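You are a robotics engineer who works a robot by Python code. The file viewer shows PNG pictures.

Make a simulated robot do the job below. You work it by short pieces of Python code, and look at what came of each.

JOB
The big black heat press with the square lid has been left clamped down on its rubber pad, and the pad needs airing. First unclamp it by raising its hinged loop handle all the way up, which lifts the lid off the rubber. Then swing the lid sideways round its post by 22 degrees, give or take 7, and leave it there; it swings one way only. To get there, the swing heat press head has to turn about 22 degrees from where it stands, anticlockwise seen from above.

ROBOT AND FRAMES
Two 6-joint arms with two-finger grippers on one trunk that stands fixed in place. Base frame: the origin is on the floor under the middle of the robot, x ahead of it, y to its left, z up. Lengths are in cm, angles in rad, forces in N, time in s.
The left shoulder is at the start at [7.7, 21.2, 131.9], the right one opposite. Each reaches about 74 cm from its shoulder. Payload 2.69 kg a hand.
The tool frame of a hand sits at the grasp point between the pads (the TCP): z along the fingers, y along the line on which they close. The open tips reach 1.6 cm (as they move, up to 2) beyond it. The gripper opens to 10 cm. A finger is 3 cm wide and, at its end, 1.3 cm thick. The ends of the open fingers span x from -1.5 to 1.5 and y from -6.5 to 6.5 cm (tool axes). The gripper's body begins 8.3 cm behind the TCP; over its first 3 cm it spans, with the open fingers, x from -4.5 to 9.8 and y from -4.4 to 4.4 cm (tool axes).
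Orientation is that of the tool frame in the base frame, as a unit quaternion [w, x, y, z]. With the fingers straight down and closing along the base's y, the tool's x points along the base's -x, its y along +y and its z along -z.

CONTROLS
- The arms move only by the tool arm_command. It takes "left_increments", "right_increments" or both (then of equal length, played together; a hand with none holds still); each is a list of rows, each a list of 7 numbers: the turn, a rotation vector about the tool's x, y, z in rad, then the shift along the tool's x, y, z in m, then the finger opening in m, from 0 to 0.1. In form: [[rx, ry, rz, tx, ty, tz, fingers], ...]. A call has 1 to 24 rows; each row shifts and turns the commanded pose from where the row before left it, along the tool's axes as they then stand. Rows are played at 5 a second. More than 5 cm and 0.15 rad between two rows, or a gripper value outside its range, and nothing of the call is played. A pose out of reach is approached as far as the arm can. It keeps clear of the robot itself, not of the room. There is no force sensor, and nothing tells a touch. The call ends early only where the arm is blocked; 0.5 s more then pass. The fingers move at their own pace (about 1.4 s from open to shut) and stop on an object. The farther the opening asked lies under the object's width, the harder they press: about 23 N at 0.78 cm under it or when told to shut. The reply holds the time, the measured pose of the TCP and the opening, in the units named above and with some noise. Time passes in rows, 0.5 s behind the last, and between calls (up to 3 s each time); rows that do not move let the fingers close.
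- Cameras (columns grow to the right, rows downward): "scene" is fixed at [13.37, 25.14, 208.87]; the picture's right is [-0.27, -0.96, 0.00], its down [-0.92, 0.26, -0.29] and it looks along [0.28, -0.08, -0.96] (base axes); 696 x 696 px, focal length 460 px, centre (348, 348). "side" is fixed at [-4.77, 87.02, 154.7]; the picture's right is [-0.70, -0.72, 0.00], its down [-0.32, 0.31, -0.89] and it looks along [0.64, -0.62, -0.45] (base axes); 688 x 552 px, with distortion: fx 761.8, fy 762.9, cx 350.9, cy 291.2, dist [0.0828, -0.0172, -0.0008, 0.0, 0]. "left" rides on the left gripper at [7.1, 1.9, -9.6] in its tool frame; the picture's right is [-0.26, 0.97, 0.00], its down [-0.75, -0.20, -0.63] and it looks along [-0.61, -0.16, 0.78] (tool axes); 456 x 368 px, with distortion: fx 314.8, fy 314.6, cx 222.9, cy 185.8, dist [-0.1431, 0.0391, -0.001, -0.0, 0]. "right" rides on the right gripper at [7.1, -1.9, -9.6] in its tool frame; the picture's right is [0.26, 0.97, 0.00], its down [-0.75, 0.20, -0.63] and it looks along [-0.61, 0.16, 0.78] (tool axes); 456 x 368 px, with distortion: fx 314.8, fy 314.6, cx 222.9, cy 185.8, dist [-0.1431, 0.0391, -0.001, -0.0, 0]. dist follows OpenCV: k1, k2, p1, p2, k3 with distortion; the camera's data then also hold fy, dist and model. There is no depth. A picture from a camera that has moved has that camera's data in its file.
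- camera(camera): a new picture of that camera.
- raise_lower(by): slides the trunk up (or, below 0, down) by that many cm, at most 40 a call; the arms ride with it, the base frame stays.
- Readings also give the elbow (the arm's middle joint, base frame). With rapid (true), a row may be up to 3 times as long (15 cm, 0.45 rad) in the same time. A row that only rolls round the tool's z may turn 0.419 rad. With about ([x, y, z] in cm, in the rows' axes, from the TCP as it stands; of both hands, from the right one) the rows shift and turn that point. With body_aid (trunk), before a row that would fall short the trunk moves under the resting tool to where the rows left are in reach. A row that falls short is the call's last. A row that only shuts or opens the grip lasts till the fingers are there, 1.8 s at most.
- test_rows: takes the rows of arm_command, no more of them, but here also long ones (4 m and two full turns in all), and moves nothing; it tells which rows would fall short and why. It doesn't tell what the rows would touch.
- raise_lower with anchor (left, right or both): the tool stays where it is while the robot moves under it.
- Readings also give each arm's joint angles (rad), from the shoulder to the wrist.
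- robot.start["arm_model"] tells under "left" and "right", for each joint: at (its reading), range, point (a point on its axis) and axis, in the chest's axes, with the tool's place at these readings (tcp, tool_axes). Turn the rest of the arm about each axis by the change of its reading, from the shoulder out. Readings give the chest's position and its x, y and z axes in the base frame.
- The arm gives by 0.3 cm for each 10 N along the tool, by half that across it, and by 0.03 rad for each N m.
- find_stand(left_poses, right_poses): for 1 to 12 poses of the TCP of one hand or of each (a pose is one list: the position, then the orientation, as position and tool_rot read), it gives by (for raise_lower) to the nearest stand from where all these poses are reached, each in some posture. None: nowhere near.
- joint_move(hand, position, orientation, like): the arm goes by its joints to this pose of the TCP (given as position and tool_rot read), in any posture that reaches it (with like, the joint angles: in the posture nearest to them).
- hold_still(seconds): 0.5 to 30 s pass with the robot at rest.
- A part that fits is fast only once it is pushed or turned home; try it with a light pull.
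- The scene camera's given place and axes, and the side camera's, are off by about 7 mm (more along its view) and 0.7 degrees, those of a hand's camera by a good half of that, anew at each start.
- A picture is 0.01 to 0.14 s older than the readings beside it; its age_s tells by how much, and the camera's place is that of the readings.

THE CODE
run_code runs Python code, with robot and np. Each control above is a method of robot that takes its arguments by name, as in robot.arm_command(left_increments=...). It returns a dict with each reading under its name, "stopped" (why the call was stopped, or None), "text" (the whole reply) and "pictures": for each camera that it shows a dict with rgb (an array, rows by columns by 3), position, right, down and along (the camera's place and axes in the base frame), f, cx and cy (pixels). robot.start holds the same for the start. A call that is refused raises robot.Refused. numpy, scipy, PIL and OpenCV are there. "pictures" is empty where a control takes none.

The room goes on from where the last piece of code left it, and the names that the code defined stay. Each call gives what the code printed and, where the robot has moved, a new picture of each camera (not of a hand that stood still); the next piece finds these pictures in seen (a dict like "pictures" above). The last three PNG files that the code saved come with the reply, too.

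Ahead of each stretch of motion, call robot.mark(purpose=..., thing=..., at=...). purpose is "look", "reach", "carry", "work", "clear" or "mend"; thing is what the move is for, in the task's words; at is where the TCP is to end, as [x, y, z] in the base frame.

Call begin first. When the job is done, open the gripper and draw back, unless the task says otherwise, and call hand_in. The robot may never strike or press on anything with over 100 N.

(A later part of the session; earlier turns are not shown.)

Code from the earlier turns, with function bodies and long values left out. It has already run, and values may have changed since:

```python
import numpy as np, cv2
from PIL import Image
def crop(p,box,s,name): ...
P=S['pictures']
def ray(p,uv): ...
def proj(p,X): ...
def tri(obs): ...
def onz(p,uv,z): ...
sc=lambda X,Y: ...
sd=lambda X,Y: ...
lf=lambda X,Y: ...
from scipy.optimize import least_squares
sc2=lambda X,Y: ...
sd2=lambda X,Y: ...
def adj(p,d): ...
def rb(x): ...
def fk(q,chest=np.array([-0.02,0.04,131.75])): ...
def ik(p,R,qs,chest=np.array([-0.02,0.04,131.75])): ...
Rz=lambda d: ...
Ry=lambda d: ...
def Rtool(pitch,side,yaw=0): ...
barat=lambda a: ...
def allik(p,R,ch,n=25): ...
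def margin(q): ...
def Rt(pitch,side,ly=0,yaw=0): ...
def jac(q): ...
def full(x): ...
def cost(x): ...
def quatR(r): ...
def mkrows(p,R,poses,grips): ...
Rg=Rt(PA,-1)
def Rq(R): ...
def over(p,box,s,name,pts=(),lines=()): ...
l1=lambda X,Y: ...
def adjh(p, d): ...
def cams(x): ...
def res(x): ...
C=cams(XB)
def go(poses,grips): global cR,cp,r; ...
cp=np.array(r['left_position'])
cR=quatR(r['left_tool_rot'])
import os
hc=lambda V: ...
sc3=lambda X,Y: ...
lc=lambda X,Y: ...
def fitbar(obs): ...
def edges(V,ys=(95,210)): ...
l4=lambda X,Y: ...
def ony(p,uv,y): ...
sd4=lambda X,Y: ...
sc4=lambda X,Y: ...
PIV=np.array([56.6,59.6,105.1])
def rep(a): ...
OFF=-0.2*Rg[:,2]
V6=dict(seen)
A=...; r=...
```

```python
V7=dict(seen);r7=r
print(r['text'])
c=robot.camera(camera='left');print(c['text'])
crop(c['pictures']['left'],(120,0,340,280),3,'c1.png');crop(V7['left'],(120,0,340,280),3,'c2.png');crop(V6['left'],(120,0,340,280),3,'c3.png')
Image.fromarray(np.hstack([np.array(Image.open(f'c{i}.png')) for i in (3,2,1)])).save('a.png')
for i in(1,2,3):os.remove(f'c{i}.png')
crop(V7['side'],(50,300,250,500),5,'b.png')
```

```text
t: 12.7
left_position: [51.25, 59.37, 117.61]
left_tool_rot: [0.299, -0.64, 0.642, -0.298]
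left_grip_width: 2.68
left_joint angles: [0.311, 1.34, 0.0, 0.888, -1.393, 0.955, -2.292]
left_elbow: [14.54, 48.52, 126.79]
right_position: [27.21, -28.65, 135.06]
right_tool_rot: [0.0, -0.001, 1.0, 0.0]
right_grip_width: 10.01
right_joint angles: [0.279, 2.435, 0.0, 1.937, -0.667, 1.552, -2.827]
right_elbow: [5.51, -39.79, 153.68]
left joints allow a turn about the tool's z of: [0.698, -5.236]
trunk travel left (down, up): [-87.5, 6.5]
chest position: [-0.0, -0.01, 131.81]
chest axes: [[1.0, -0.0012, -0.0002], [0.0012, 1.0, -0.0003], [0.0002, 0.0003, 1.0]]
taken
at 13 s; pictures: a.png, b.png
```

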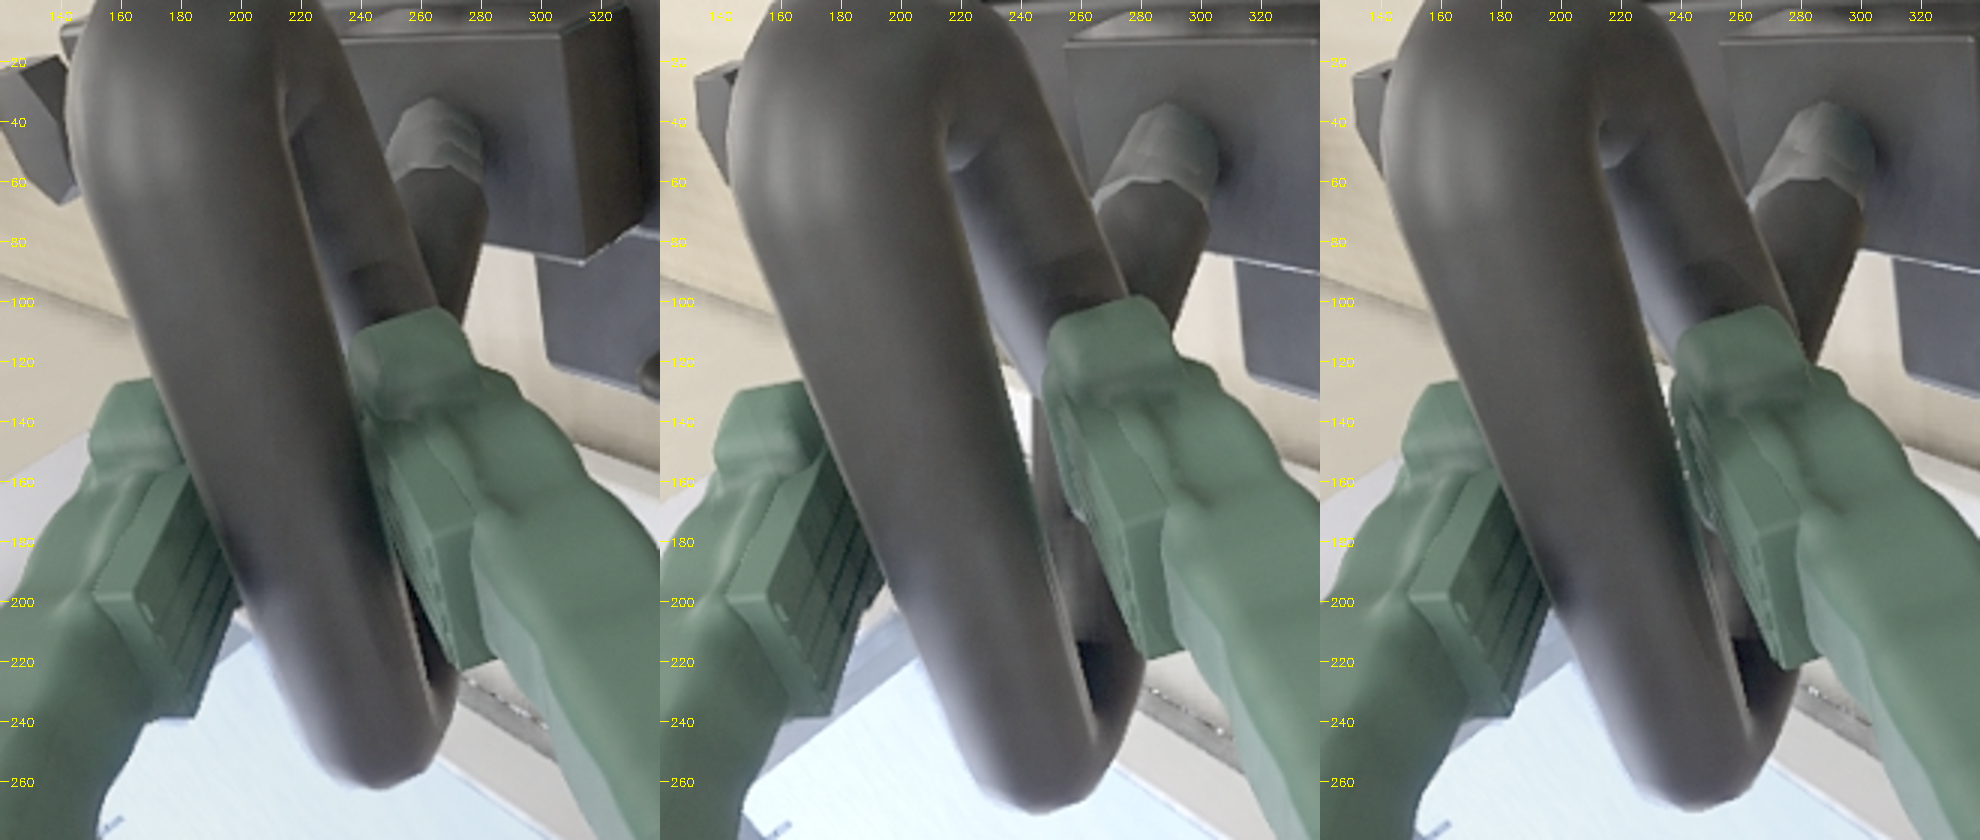

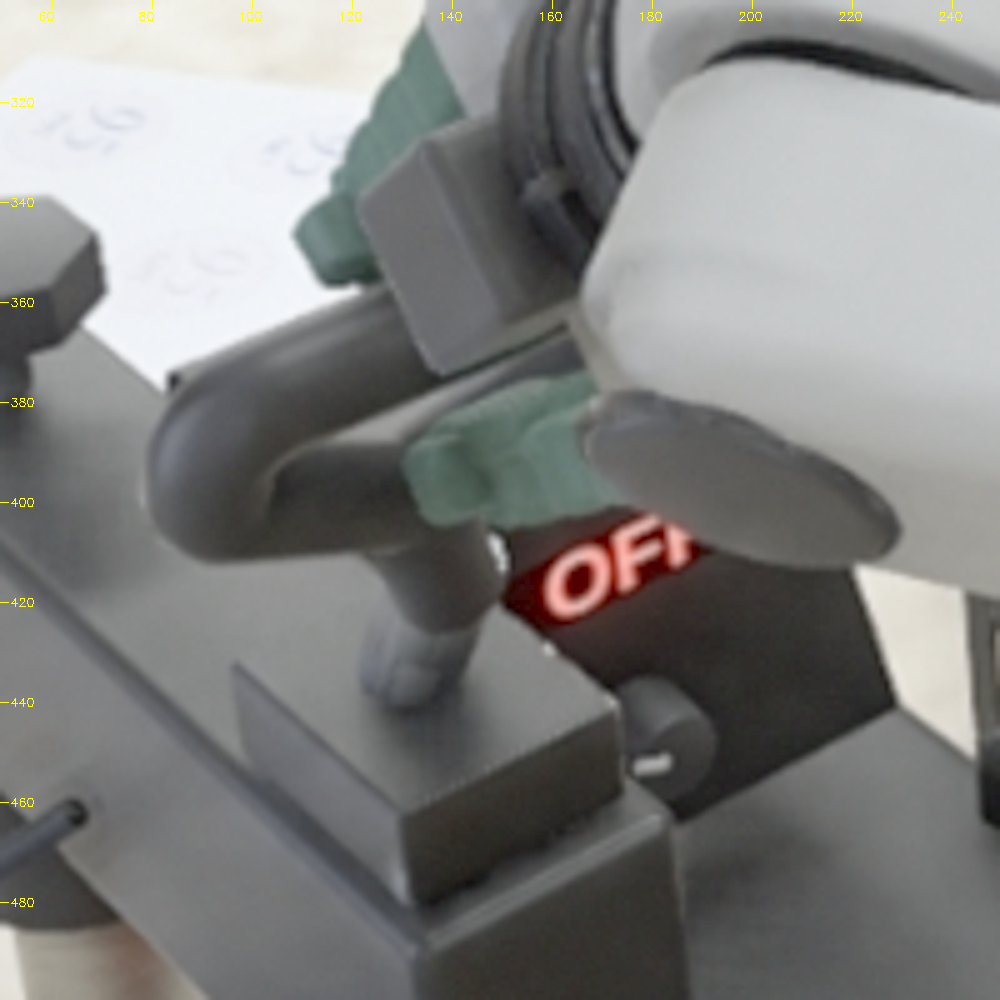

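```python
OFF=-0.45*Rg[:,2]
while A<96:
    r=go([(barat(A+d)+OFF,Rg) for d in (3,6)],[0.0]*2);A+=6
    if rep(A)<-0.7 or r['stopped'] or r['left_grip_width']>2.3:break
```

```text
stopped None t 13.7 pos [ 52.2   59.52 118.08] err [-0.21 -0.08 -0.26] rot err [-0.001  0.012  0.001] grip 1.25 q [0.403, 1.311, 0.0, 0.826, -1.468, 1.004, -2.297] chest [-0.03, -0.05, 131.8]
a 78 tangential -0.37 radial -0.11 grip 1.25
stopped None t 14.7 pos [ 52.4   59.47 118.12] err [-1.38 -0.13 -0.55] rot err [-0.004  0.018  0.003] grip 1.25 q [0.483, 1.272, 0.0, 0.761, -1.536, 1.04, -2.316] chest [-0.88, 0.02, 131.73]
a 84 tangential -1.56 radial -0.22 grip 1.25
at 15 s; pictures: scene, right, left, side
```

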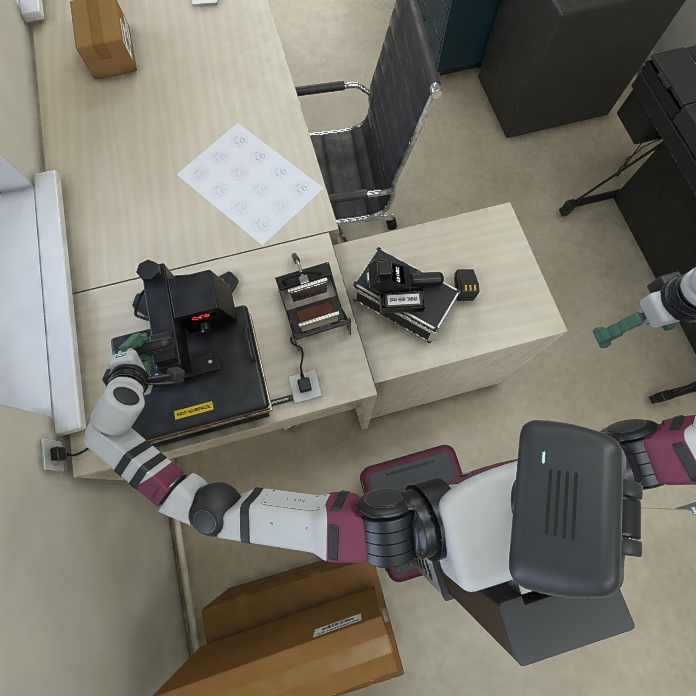

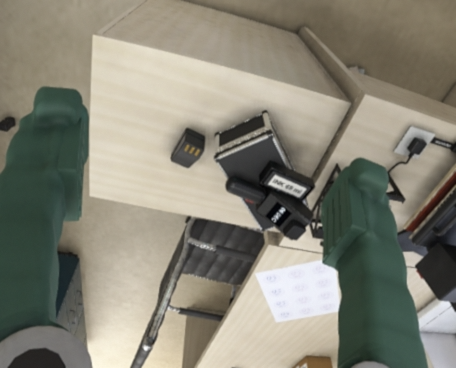

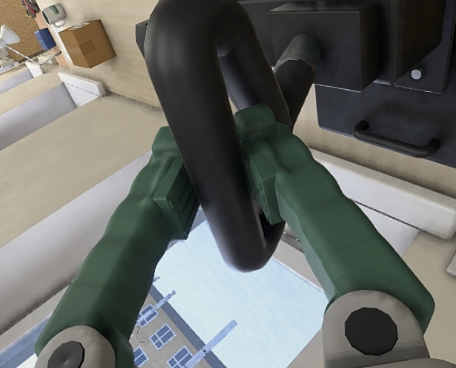

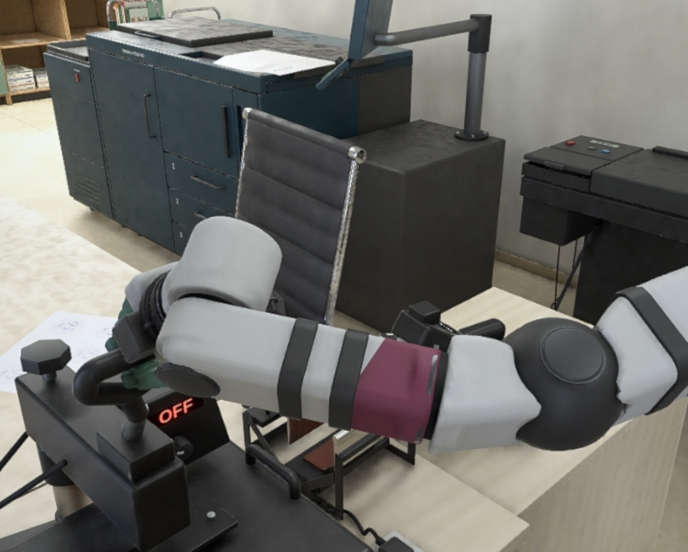

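```python
V8=dict(seen);r8=r
print(r['text'])
crop(V8['side'],(0,320,230,552),5,'a.png')
crop(V8['scene'],(90,240,370,470),4,'b.png')
for uv in((54,490),(92,497),(58,512),(39,450),(47,478)):print(uv,ray(C['side'],uv)[1].round(3))
def fp(x):
    r=[]
    for uv in((53.5,488),(57,508),(92,503)):
        o_,v=ray(C['side'],uv);n=np.cross(v,[0,0,1.]);n/=np.linalg.norm(n);r.append(abs((np.array([x[0],58.75,0])-o_)@n)-x[1])
    return r
print('post',least_squares(fp,[76.5,2.5]).x)
print('small press corners')
for a,b in(((276,277),(243,412)),((295,336),(335,466)),((349,321),(415,407))):print(tri([(C['scene'],a),(C['side'],b)]))
```

```text
t: 14.7
left_position: [52.4, 59.47, 118.12]
left_tool_rot: [-0.292, 0.645, -0.642, 0.294]
left_grip_width: 1.25
left_joint angles: [0.483, 1.272, 0.0, 0.761, -1.536, 1.04, -2.316]
left_elbow: [17.6, 47.63, 126.18]
right_position: [26.29, -28.79, 135.35]
right_tool_rot: [0.002, 0.0, 1.0, 0.0]
right_grip_width: 10.01
right_joint angles: [0.288, 2.424, 0.0, 1.937, -0.674, 1.562, -2.819]
right_elbow: [5.97, -39.69, 153.57]
left joints allow a turn about the tool's z of: [0.698, -5.236]
trunk travel left (down, up): [-87.5, 6.5]
chest position: [-0.88, 0.02, 131.73]
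chest axes: [[1.0, 0.0041, 0.0067], [-0.0041, 1.0, 0.0002], [-0.0067, -0.0002, 1.0]]
(54, 490) [ 0.75  -0.241 -0.616]
(92, 497) [ 0.725 -0.273 -0.632]
(58, 512) [ 0.735 -0.236 -0.636]
(39, 450) [ 0.78  -0.244 -0.577]
(47, 478) [ 0.76  -0.24  -0.604]
post [77.0878728   2.06916989]
small press corners
(array([79.  , 30.07, 83.03]), [0.07, 0.07])
(array([59.04, 28.91, 83.39]), [0.02, 0.02])
(array([58.26, 12.91, 85.98]), [0.09, 0.09])
at 15 s; pictures: a.png, b.png
```

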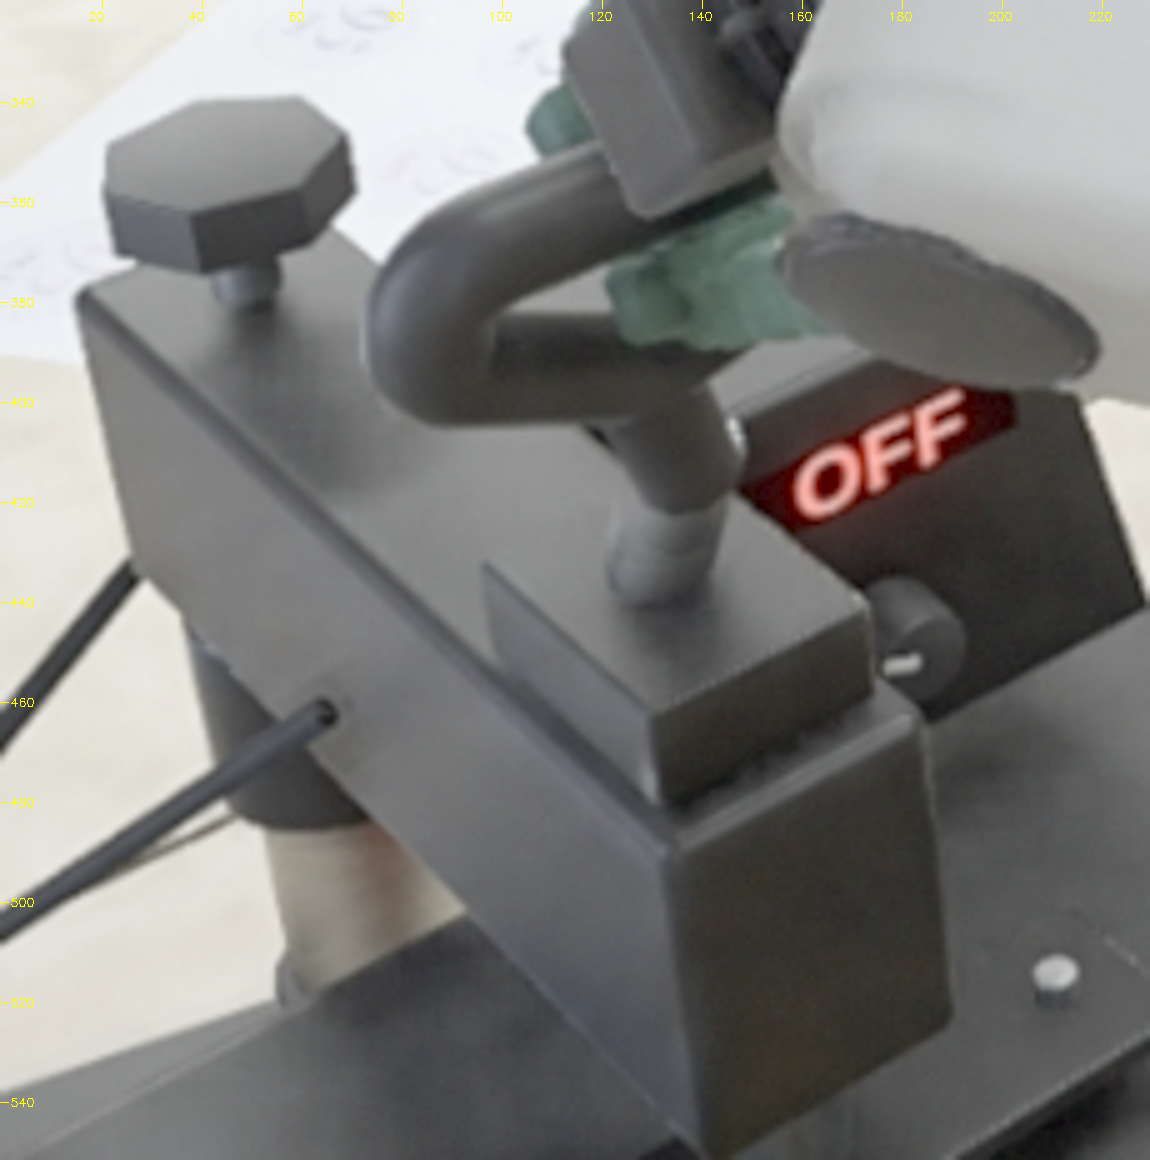

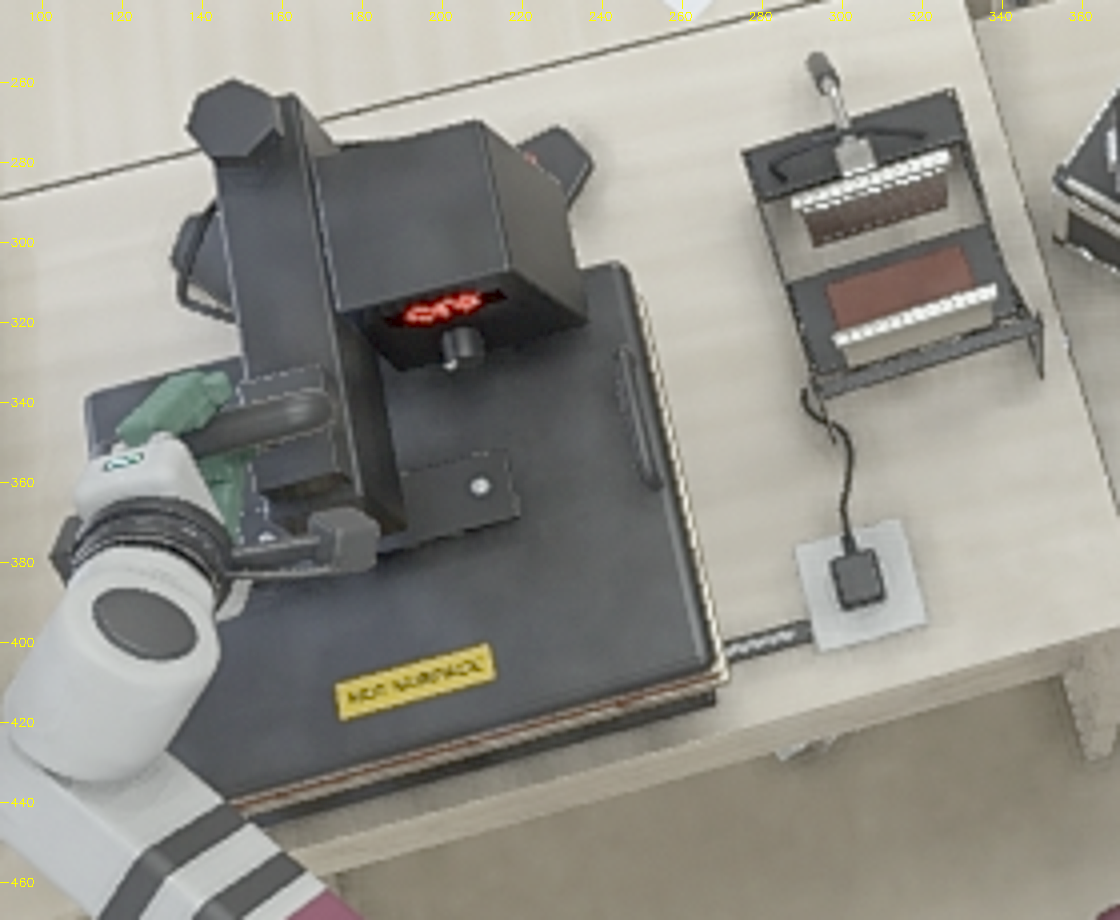

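```python
POST=np.array([76.7,58.7,0]);A=78.5
top=barat(A)+OFF
sw=lambda s:(POST+Rz(s)@(top-POST),Rz(s)@Rg)
print(robot.test_rows(left_increments=mkrows(cp,cR,[sw(s) for s in (0,6,12,18,23)],[0]*5))['text'])
robot.mark(purpose='work',thing='heat press lid: swing it 22 degrees round its post',at=[float(v) for v in sw(22)[0]])
r=go([sw(s) for s in (0,0.7,2,3.5,5,6.5)],[0.]*6)
```

```text
every row is in reach
stopped None t 16.2 pos [ 52.56  57.12 118.09] err [-0.01  0.26 -0.29] rot err [0.007 0.002 0.012] grip 1.18 q [0.3, 1.356, 0.0, 1.094, -1.635, 0.894, -1.901] chest [-0.03, 0.24, 131.83]
at 16 s; pictures: scene, right, left, side
```

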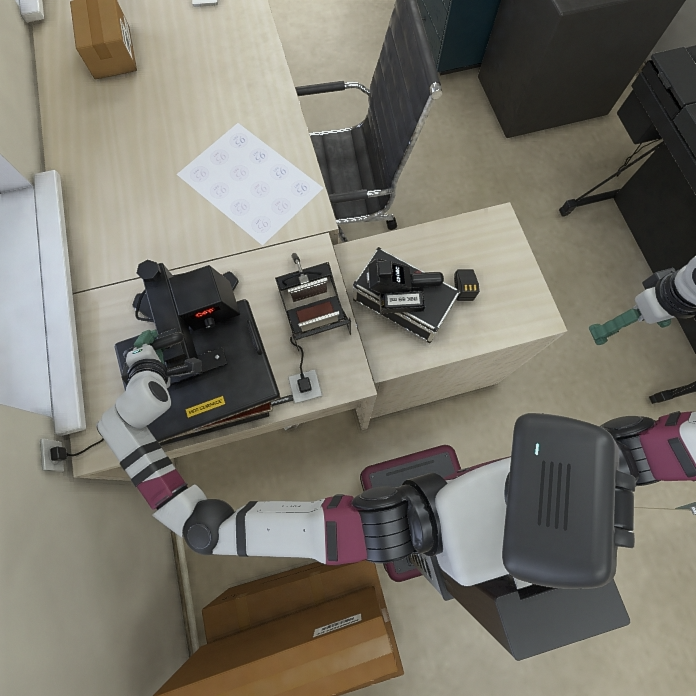

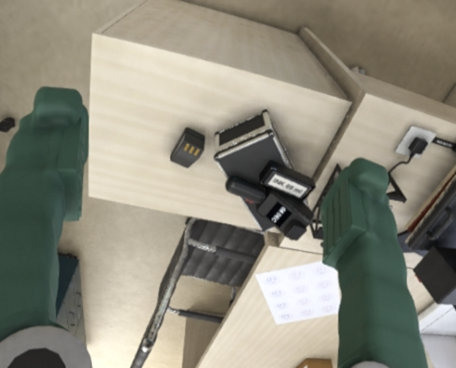

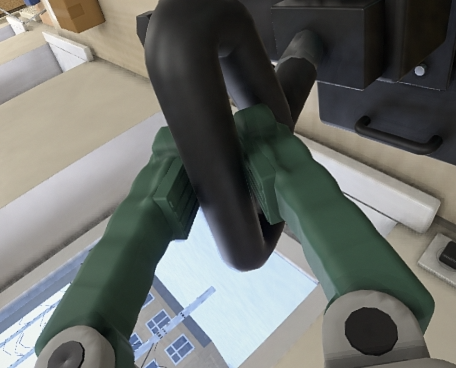

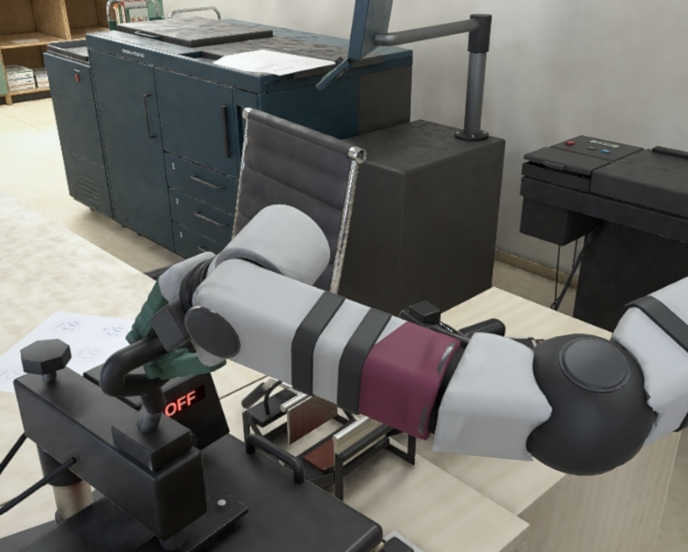

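```python
V9=dict(seen);A=79.2;top=barat(A)+OFF
r=go([sw(s) for s in (7.7,9.7,12,14.4,16.8,19,20.8,22.1,22.8)],[0.]*9)
```

```text
stopped None t 18.3 pos [ 54.1   50.56 117.92] err [-0.11  0.34 -0.5 ] rot err [0.009 0.005 0.009] grip 1.18 q [0.414, 1.264, 0.0, 1.503, -2.271, 1.162, -1.103] chest [-0.06, 0.28, 131.84]
at 18 s; pictures: scene, left, side
```

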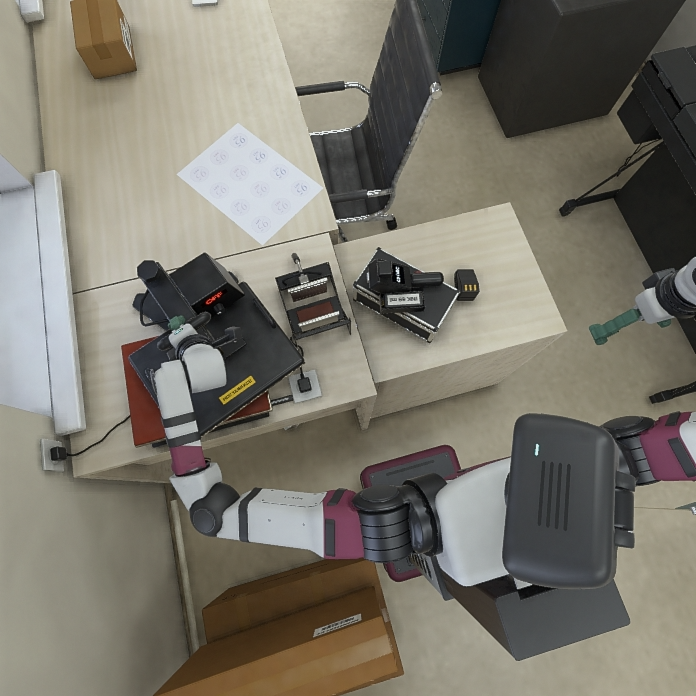

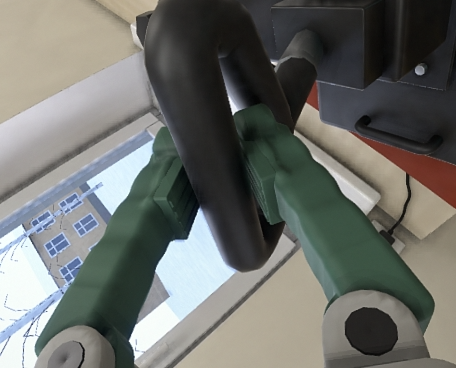

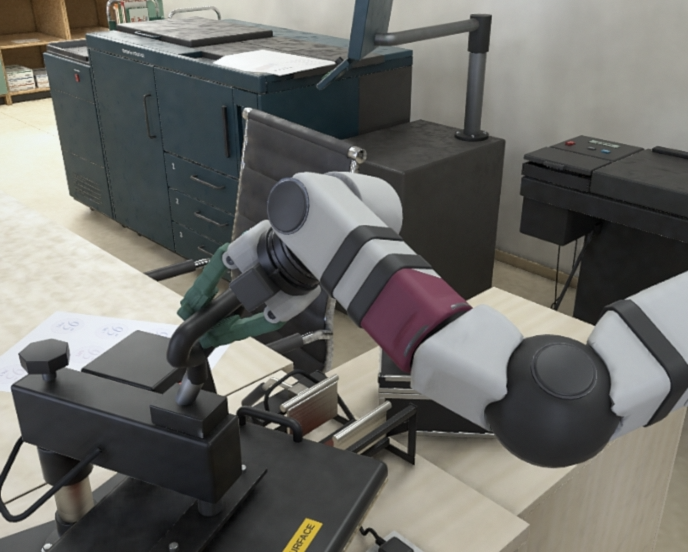

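```python
V10=dict(seen)
def sticker(V):
    im=V['scene']['rgb'].astype(int);m=(im[...,0]>140)&(im[...,1]>120)&(im[...,0]-im[...,2]>70)&(im[...,0]-im[...,1]<70)
    m[:360]=0;m[440:]=0;m[:,:160]=0;m[:,265:]=0
    m=cv2.morphologyEx(m.astype(np.uint8),cv2.MORPH_CLOSE,np.ones((5,5),np.uint8))
    n,lab,st,_=cv2.connectedComponentsWithStats(m);k=1+st[1:,4].argmax();ys,xs=np.nonzero(lab==k)
    X=np.array([onz(C['scene'],(x,y),90)[:2] for x,y in zip(xs,ys)]);c=X.mean(0);v=np.linalg.svd(X-c,full_matrices=False)[2][0]
    return c.round(2),round(np.degrees(np.arctan(-v[0]/v[1])),1),round(np.degrees(np.arctan2(POST[1]-c[1],POST[0]-c[0])),1)
print(sticker(V8),sticker(V10))
for i,V in enumerate((V8,V10)):crop(V['left'],(220,0,456,160),4,f'c{i}.png')
Image.fromarray(np.vstack([np.array(Image.open(f'c{i}.png')) for i in (0,1)])).save('a.png')
for i in(0,1):os.remove(f'c{i}.png')
back=[(cp-cR[:,2]*d,cR) for d in (0,1,3,6,9,11.5,13)]
print(robot.test_rows(left_increments=mkrows(cp,cR,back,[5]*7))['text'])
q=np.array(r['left_joint angles'])
for p_,R_ in back:
    q,e=ik(p_,R_,q);print(p_.round(1),q.round(2),round(e,2),round(np.linalg.det(jac(q)),2))
```

```text
(array([43.95, 58.89]), np.float64(-0.2), np.float64(-0.3)) (array([46.23, 46.91]), np.float64(21.6), np.float64(21.1))
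left hand would fall short: row 7 (row 7: the arm can't take that pose from this posture; short by 1.6 cm and 0.0 rad; the last pose is in reach with the trunk moved by -10.0 cm; with body_aid the robot looks for a place from which the rows are in reach)
[ 54.2  50.2 118.4] [ 0.42  1.26  0.    1.49 -2.25  1.15 -1.12] 0.0 -1.8
[ 53.5  49.9 119.1] [ 0.4   1.3   0.    1.53 -2.23  1.16 -1.08] 0.0 -1.7
[ 52.1  49.3 120.3] [ 0.37  1.38  0.    1.6  -2.18  1.16 -1.02] 0.0 -1.48
[ 50.   48.4 122.3] [ 0.3   1.51  0.    1.69 -2.09  1.14 -0.92] 0.0 -1.09
[ 47.9  47.5 124.2] [ 0.21  1.7   0.    1.77 -1.97  1.06 -0.8 ] 0.0 -0.61
[ 46.1  46.8 125.8] [ 0.    1.99  0.    1.81 -1.81  0.83 -0.66] 0.3 0.0
[ 45.   46.4 126.8] [ 0.06  2.    0.    1.84 -1.81  0.91 -0.65] 1.03 0.0
at 18 s; pictures: scene, side, a.png
```

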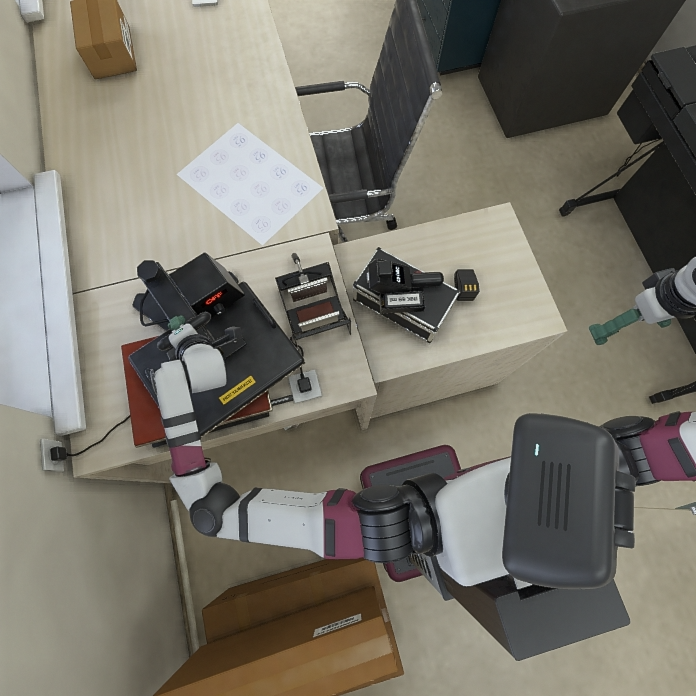

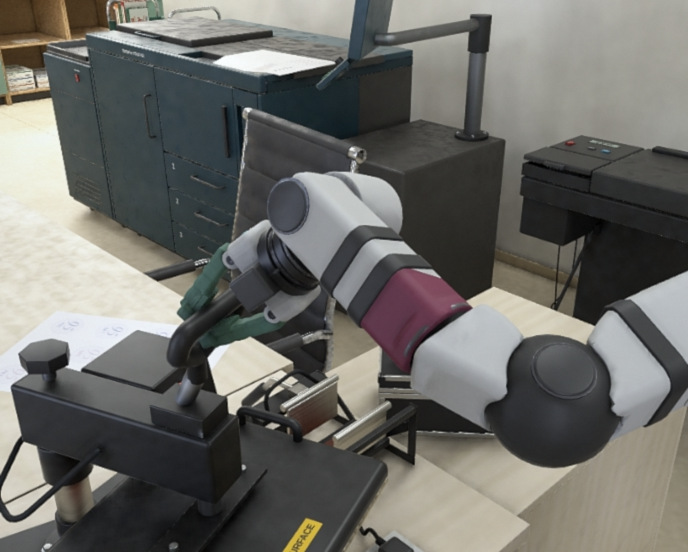

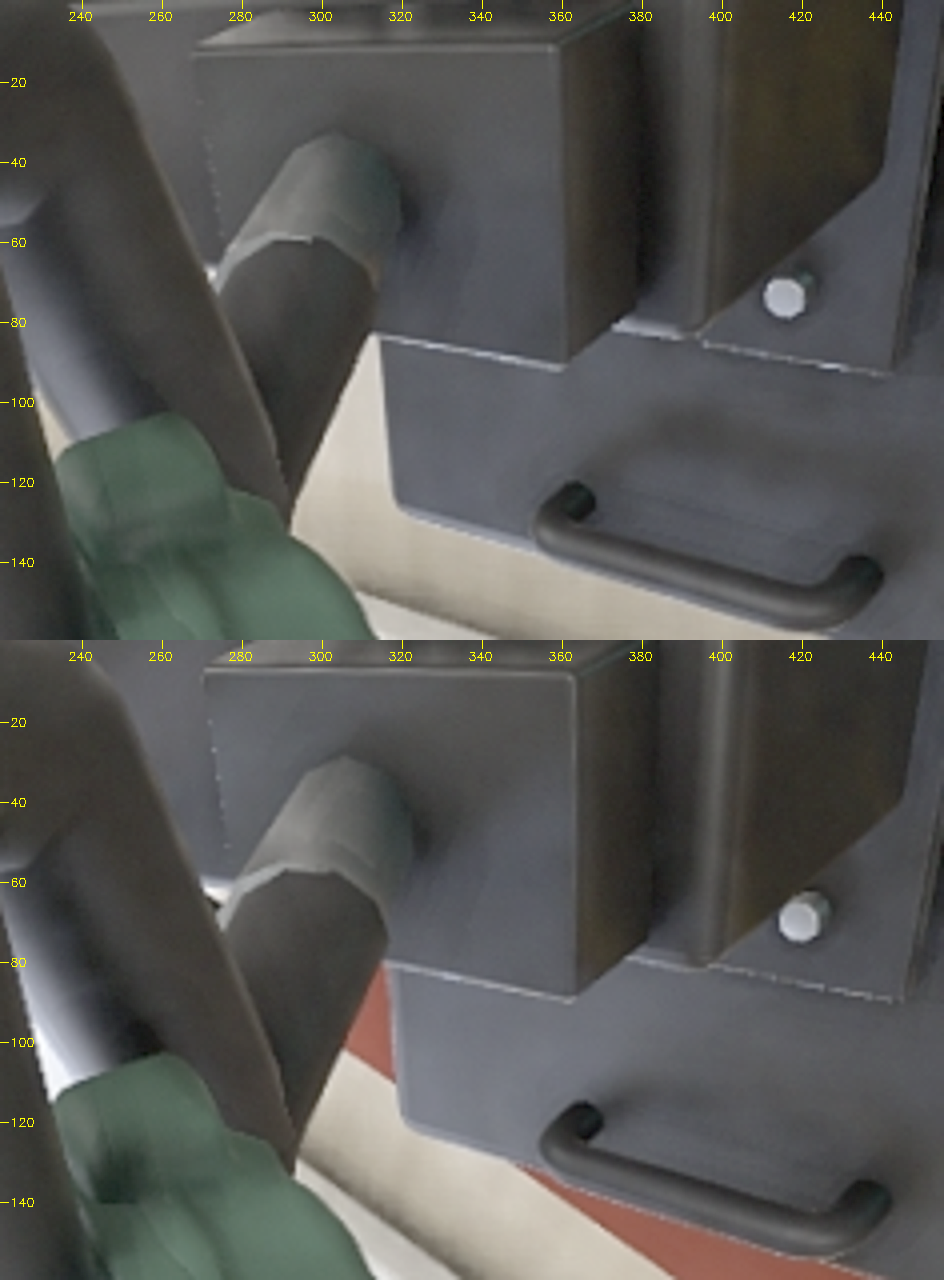

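```python
h=np.array([-1.,0,0]);zb=-cR[:,2]
P_=[cp,cp+zb*.8,cp+zb*2.5,cp+zb*4.5,cp+zb*5.5+h*1.8,cp+zb*5.8+h*4.3,cp+zb*5.8+h*6.5,cp+zb*5.8+h*7.7]
back=[(p_,cR) for p_ in P_];G=[4.6,4.6,4.6,6,8,10,10,10]
q=np.array(r['left_joint angles']);ok=True
for p_,R_ in back:
    q,e=ik(p_,R_,q);d=np.linalg.det(jac(q));print(p_.round(1),q.round(2),round(e,2),round(d,2));ok&=(e<.05 and d<-.3)
t=robot.test_rows(left_increments=mkrows(cp,cR,back,G))['text'];print(t)
if ok and 'every row' in t:
    robot.mark(purpose='clear',thing='loop handle of the heat press',at=[float(v) for v in P_[-1]])
    r=go(back,G)
```

```text
[ 54.2  50.2 118.4] [ 0.42  1.26  0.    1.49 -2.25  1.15 -1.12] 0.0 -1.8
[ 53.6  50.  118.9] [ 0.4   1.29  0.    1.52 -2.23  1.16 -1.09] 0.0 -1.72
[ 52.4  49.5 120. ] [ 0.37  1.36  0.    1.58 -2.19  1.16 -1.04] 0.0 -1.54
[ 51.   48.9 121.3] [ 0.34  1.44  0.    1.65 -2.14  1.16 -0.97] 0.0 -1.29
[ 48.5  48.6 122. ] [ 0.19  1.61  0.    1.73 -2.03  1.05 -0.85] 0.0 -0.79
[ 45.8  48.5 122.1] [-0.16  2.01  0.    1.79 -1.88  0.67 -0.59] 0.31 0.0
[ 43.6  48.5 122.1] [-0.15  2.04  0.    1.85 -1.95  0.74 -0.49] 1.94 -0.0
[ 42.4  48.5 122.1] [-0.15  2.05  0.    1.9  -1.98  0.78 -0.42] 2.79 -0.0
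left hand would fall short: row 6, 7, 8 (row 6: the arm can't take that pose from this posture; short by 0.4 cm and 0.0 rad; the last pose is in reach with the trunk moved by -25.0 cm; with body_aid the robot looks for a place from which the rows are in reach)
at 18 s; pictures: scene, side
```

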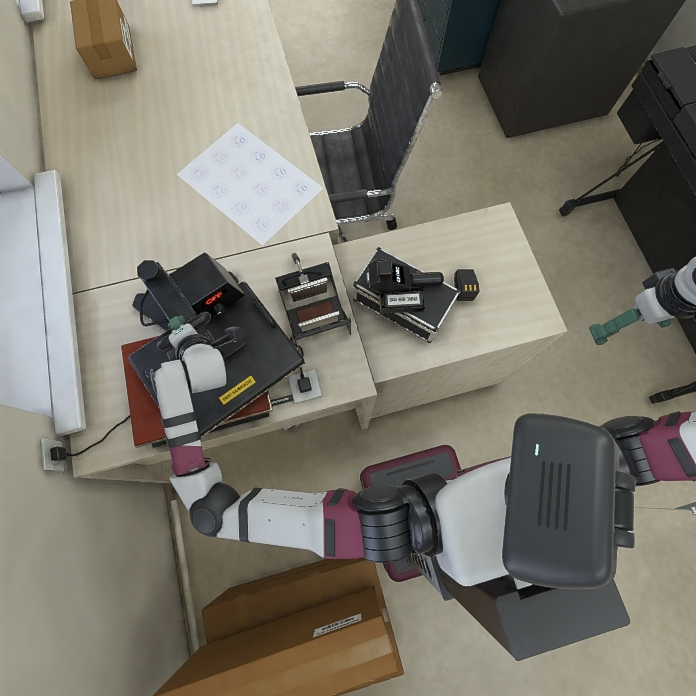

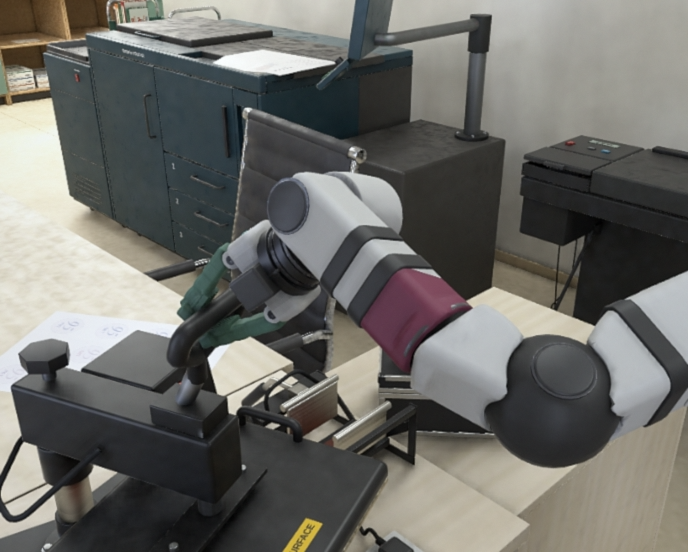

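```python
for ex in ([0,0,7],[0,-4,6],[-1,-6,4],[0,-7,2],[1,-3,8]):
    ex=np.array(ex,float)
    P_=[cp+zb*a+ex*b for a,b in((0,0),(.8,0),(2.5,0),(4.5,0),(6.2,.2),(7.3,.5),(7.8,.82),(8,1))]
    q=np.array(r['left_joint angles']);out=[]
    for p_ in P_:
        q,e=ik(p_,cR,q);out.append((round(float(e),2),round(float(np.linalg.det(jac(q))),2)))
    print(ex,P_[-1].round(1),q.round(2),out[3:])
```

```text
[0. 0. 7.] [ 48.6  47.8 130.6] [ 0.45  1.67  0.    1.66 -1.9   1.26 -0.96] [(0.0, -1.29), (0.0, -1.04), (0.0, -0.85), (0.0, -0.78), (0.0, -0.78)]
[ 0. -4.  6.] [ 48.6  43.8 129.6] [ 0.55  1.55  0.    1.81 -2.03  1.44 -0.84] [(0.0, -1.29), (0.0, -1.07), (0.0, -0.96), (0.0, -0.98), (0.0, -1.02)]
[-1. -6.  4.] [ 47.6  41.8 127.6] [ 0.5   1.54  0.    1.93 -2.07  1.45 -0.73] [(0.0, -1.29), (0.0, -1.06), (0.0, -0.92), (0.0, -0.91), (0.0, -0.94)]
[ 0. -7.  2.] [ 48.6  40.8 125.6] [ 0.52  1.42  0.    1.95 -2.18  1.52 -0.74] [(0.0, -1.29), (0.0, -1.11), (0.0, -1.06), (0.0, -1.11), (0.0, -1.15)]
[ 1. -3.  8.] [ 49.6  44.8 131.6] [ 0.64  1.5   0.    1.72 -2.05  1.49 -0.94] [(0.0, -1.29), (0.0, -1.1), (0.0, -1.04), (0.0, -1.13), (0.0, -1.21)]
at 18 s; pictures: none, as the robot has not moved
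```

```python
ex=np.array([-1,-5,7.])
P_=[cp+zb*a+ex*b for a,b in((0,0),(.8,0),(2.5,0),(4.5,0),(6.2,.2),(7.3,.5),(7.8,.82),(8,1))]
back=[(p_,cR) for p_ in P_]
t=robot.test_rows(left_increments=mkrows(cp,cR,back,G))['text'];print(t)
if 'every row' in t:
    robot.mark(purpose='clear',thing='loop handle of the heat press',at=[float(v) for v in P_[-1]])
    r=go(back,G)
```

```text
every row is in reach
stopped None t 21.0 pos [ 47.42  42.55 130.55] err [-0.14 -0.3  -0.01] rot err [0.002 0.001 0.005] grip 9.97 q [0.574, 1.585, 0.0, 1.864, -1.998, 1.48, -0.789] chest [0.09, 0.03, 131.65]
at 21 s; pictures: scene, right, left, side
```

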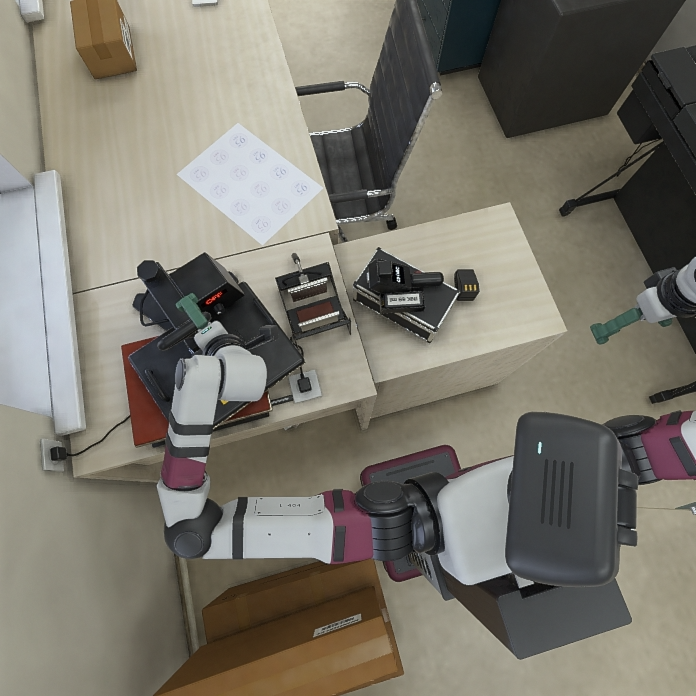

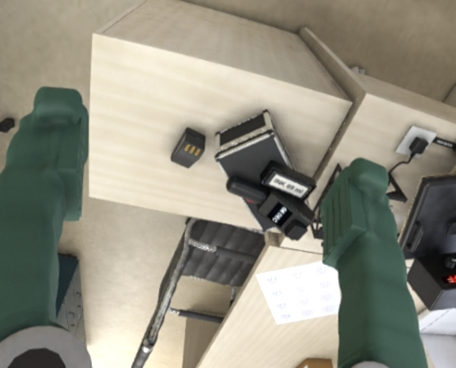

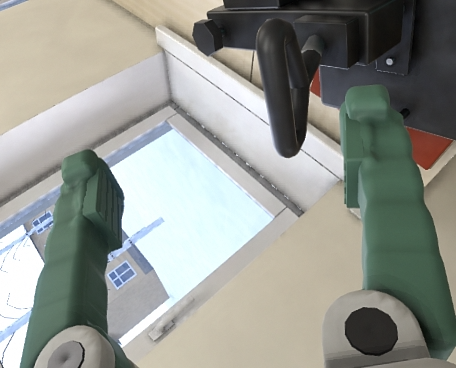

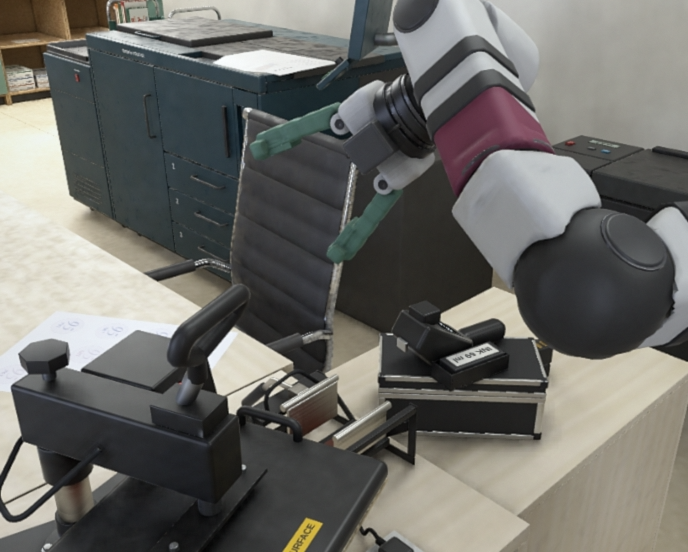

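```python
c=robot.camera(camera='side')['pictures']['side']
for i,p in enumerate((V10['side'],c)):crop(p,(130,270,300,480),4,f'c{i}.png')
Image.fromarray(np.hstack([np.array(Image.open(f'c{i}.png')) for i in (0,1)])).save('a.png')
for i in(0,1):os.remove(f'c{i}.png')
g=lambda p:cv2.cvtColor(p['rgb'],cv2.COLOR_RGB2GRAY)
for n,(x0,y0,x1,y1) in {'handle end':(160,335,184,372),'sticker':(280,512,330,546),'small press':(330,420,420,470)}.items():
    m=cv2.matchTemplate(g(c)[y0-5:y1+5,x0-5:x1+5],g(V10['side'])[y0:y1,x0:x1],cv2.TM_CCOEFF_NORMED);print(n,np.array(cv2.minMaxLoc(m)[3])-5,m.max())
m=cv2.matchTemplate(g(c)[395:475,325:425],g(P['side'])[400:470,330:420],cv2.TM_CCOEFF_NORMED);print('small press vs start',np.array(cv2.minMaxLoc(m)[3])-5,m.max())
```

```text
handle end [0 0] 0.993349
sticker [0 0] 0.9967236
small press [0 0] 0.99912375
small press vs start [0 0] 0.97026086
at 21 s; pictures: a.png
```

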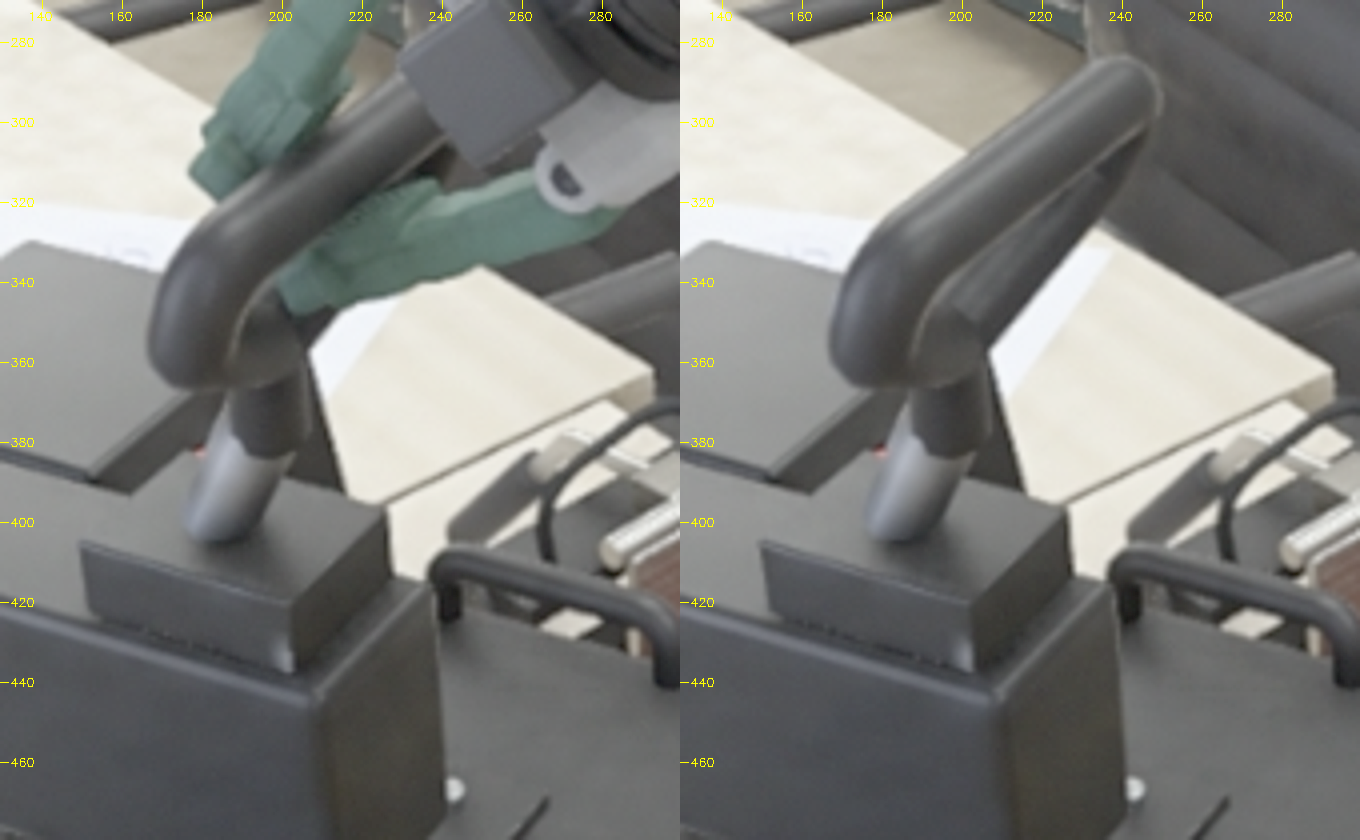

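Request:
hand_in()

```text
Handed in.
```

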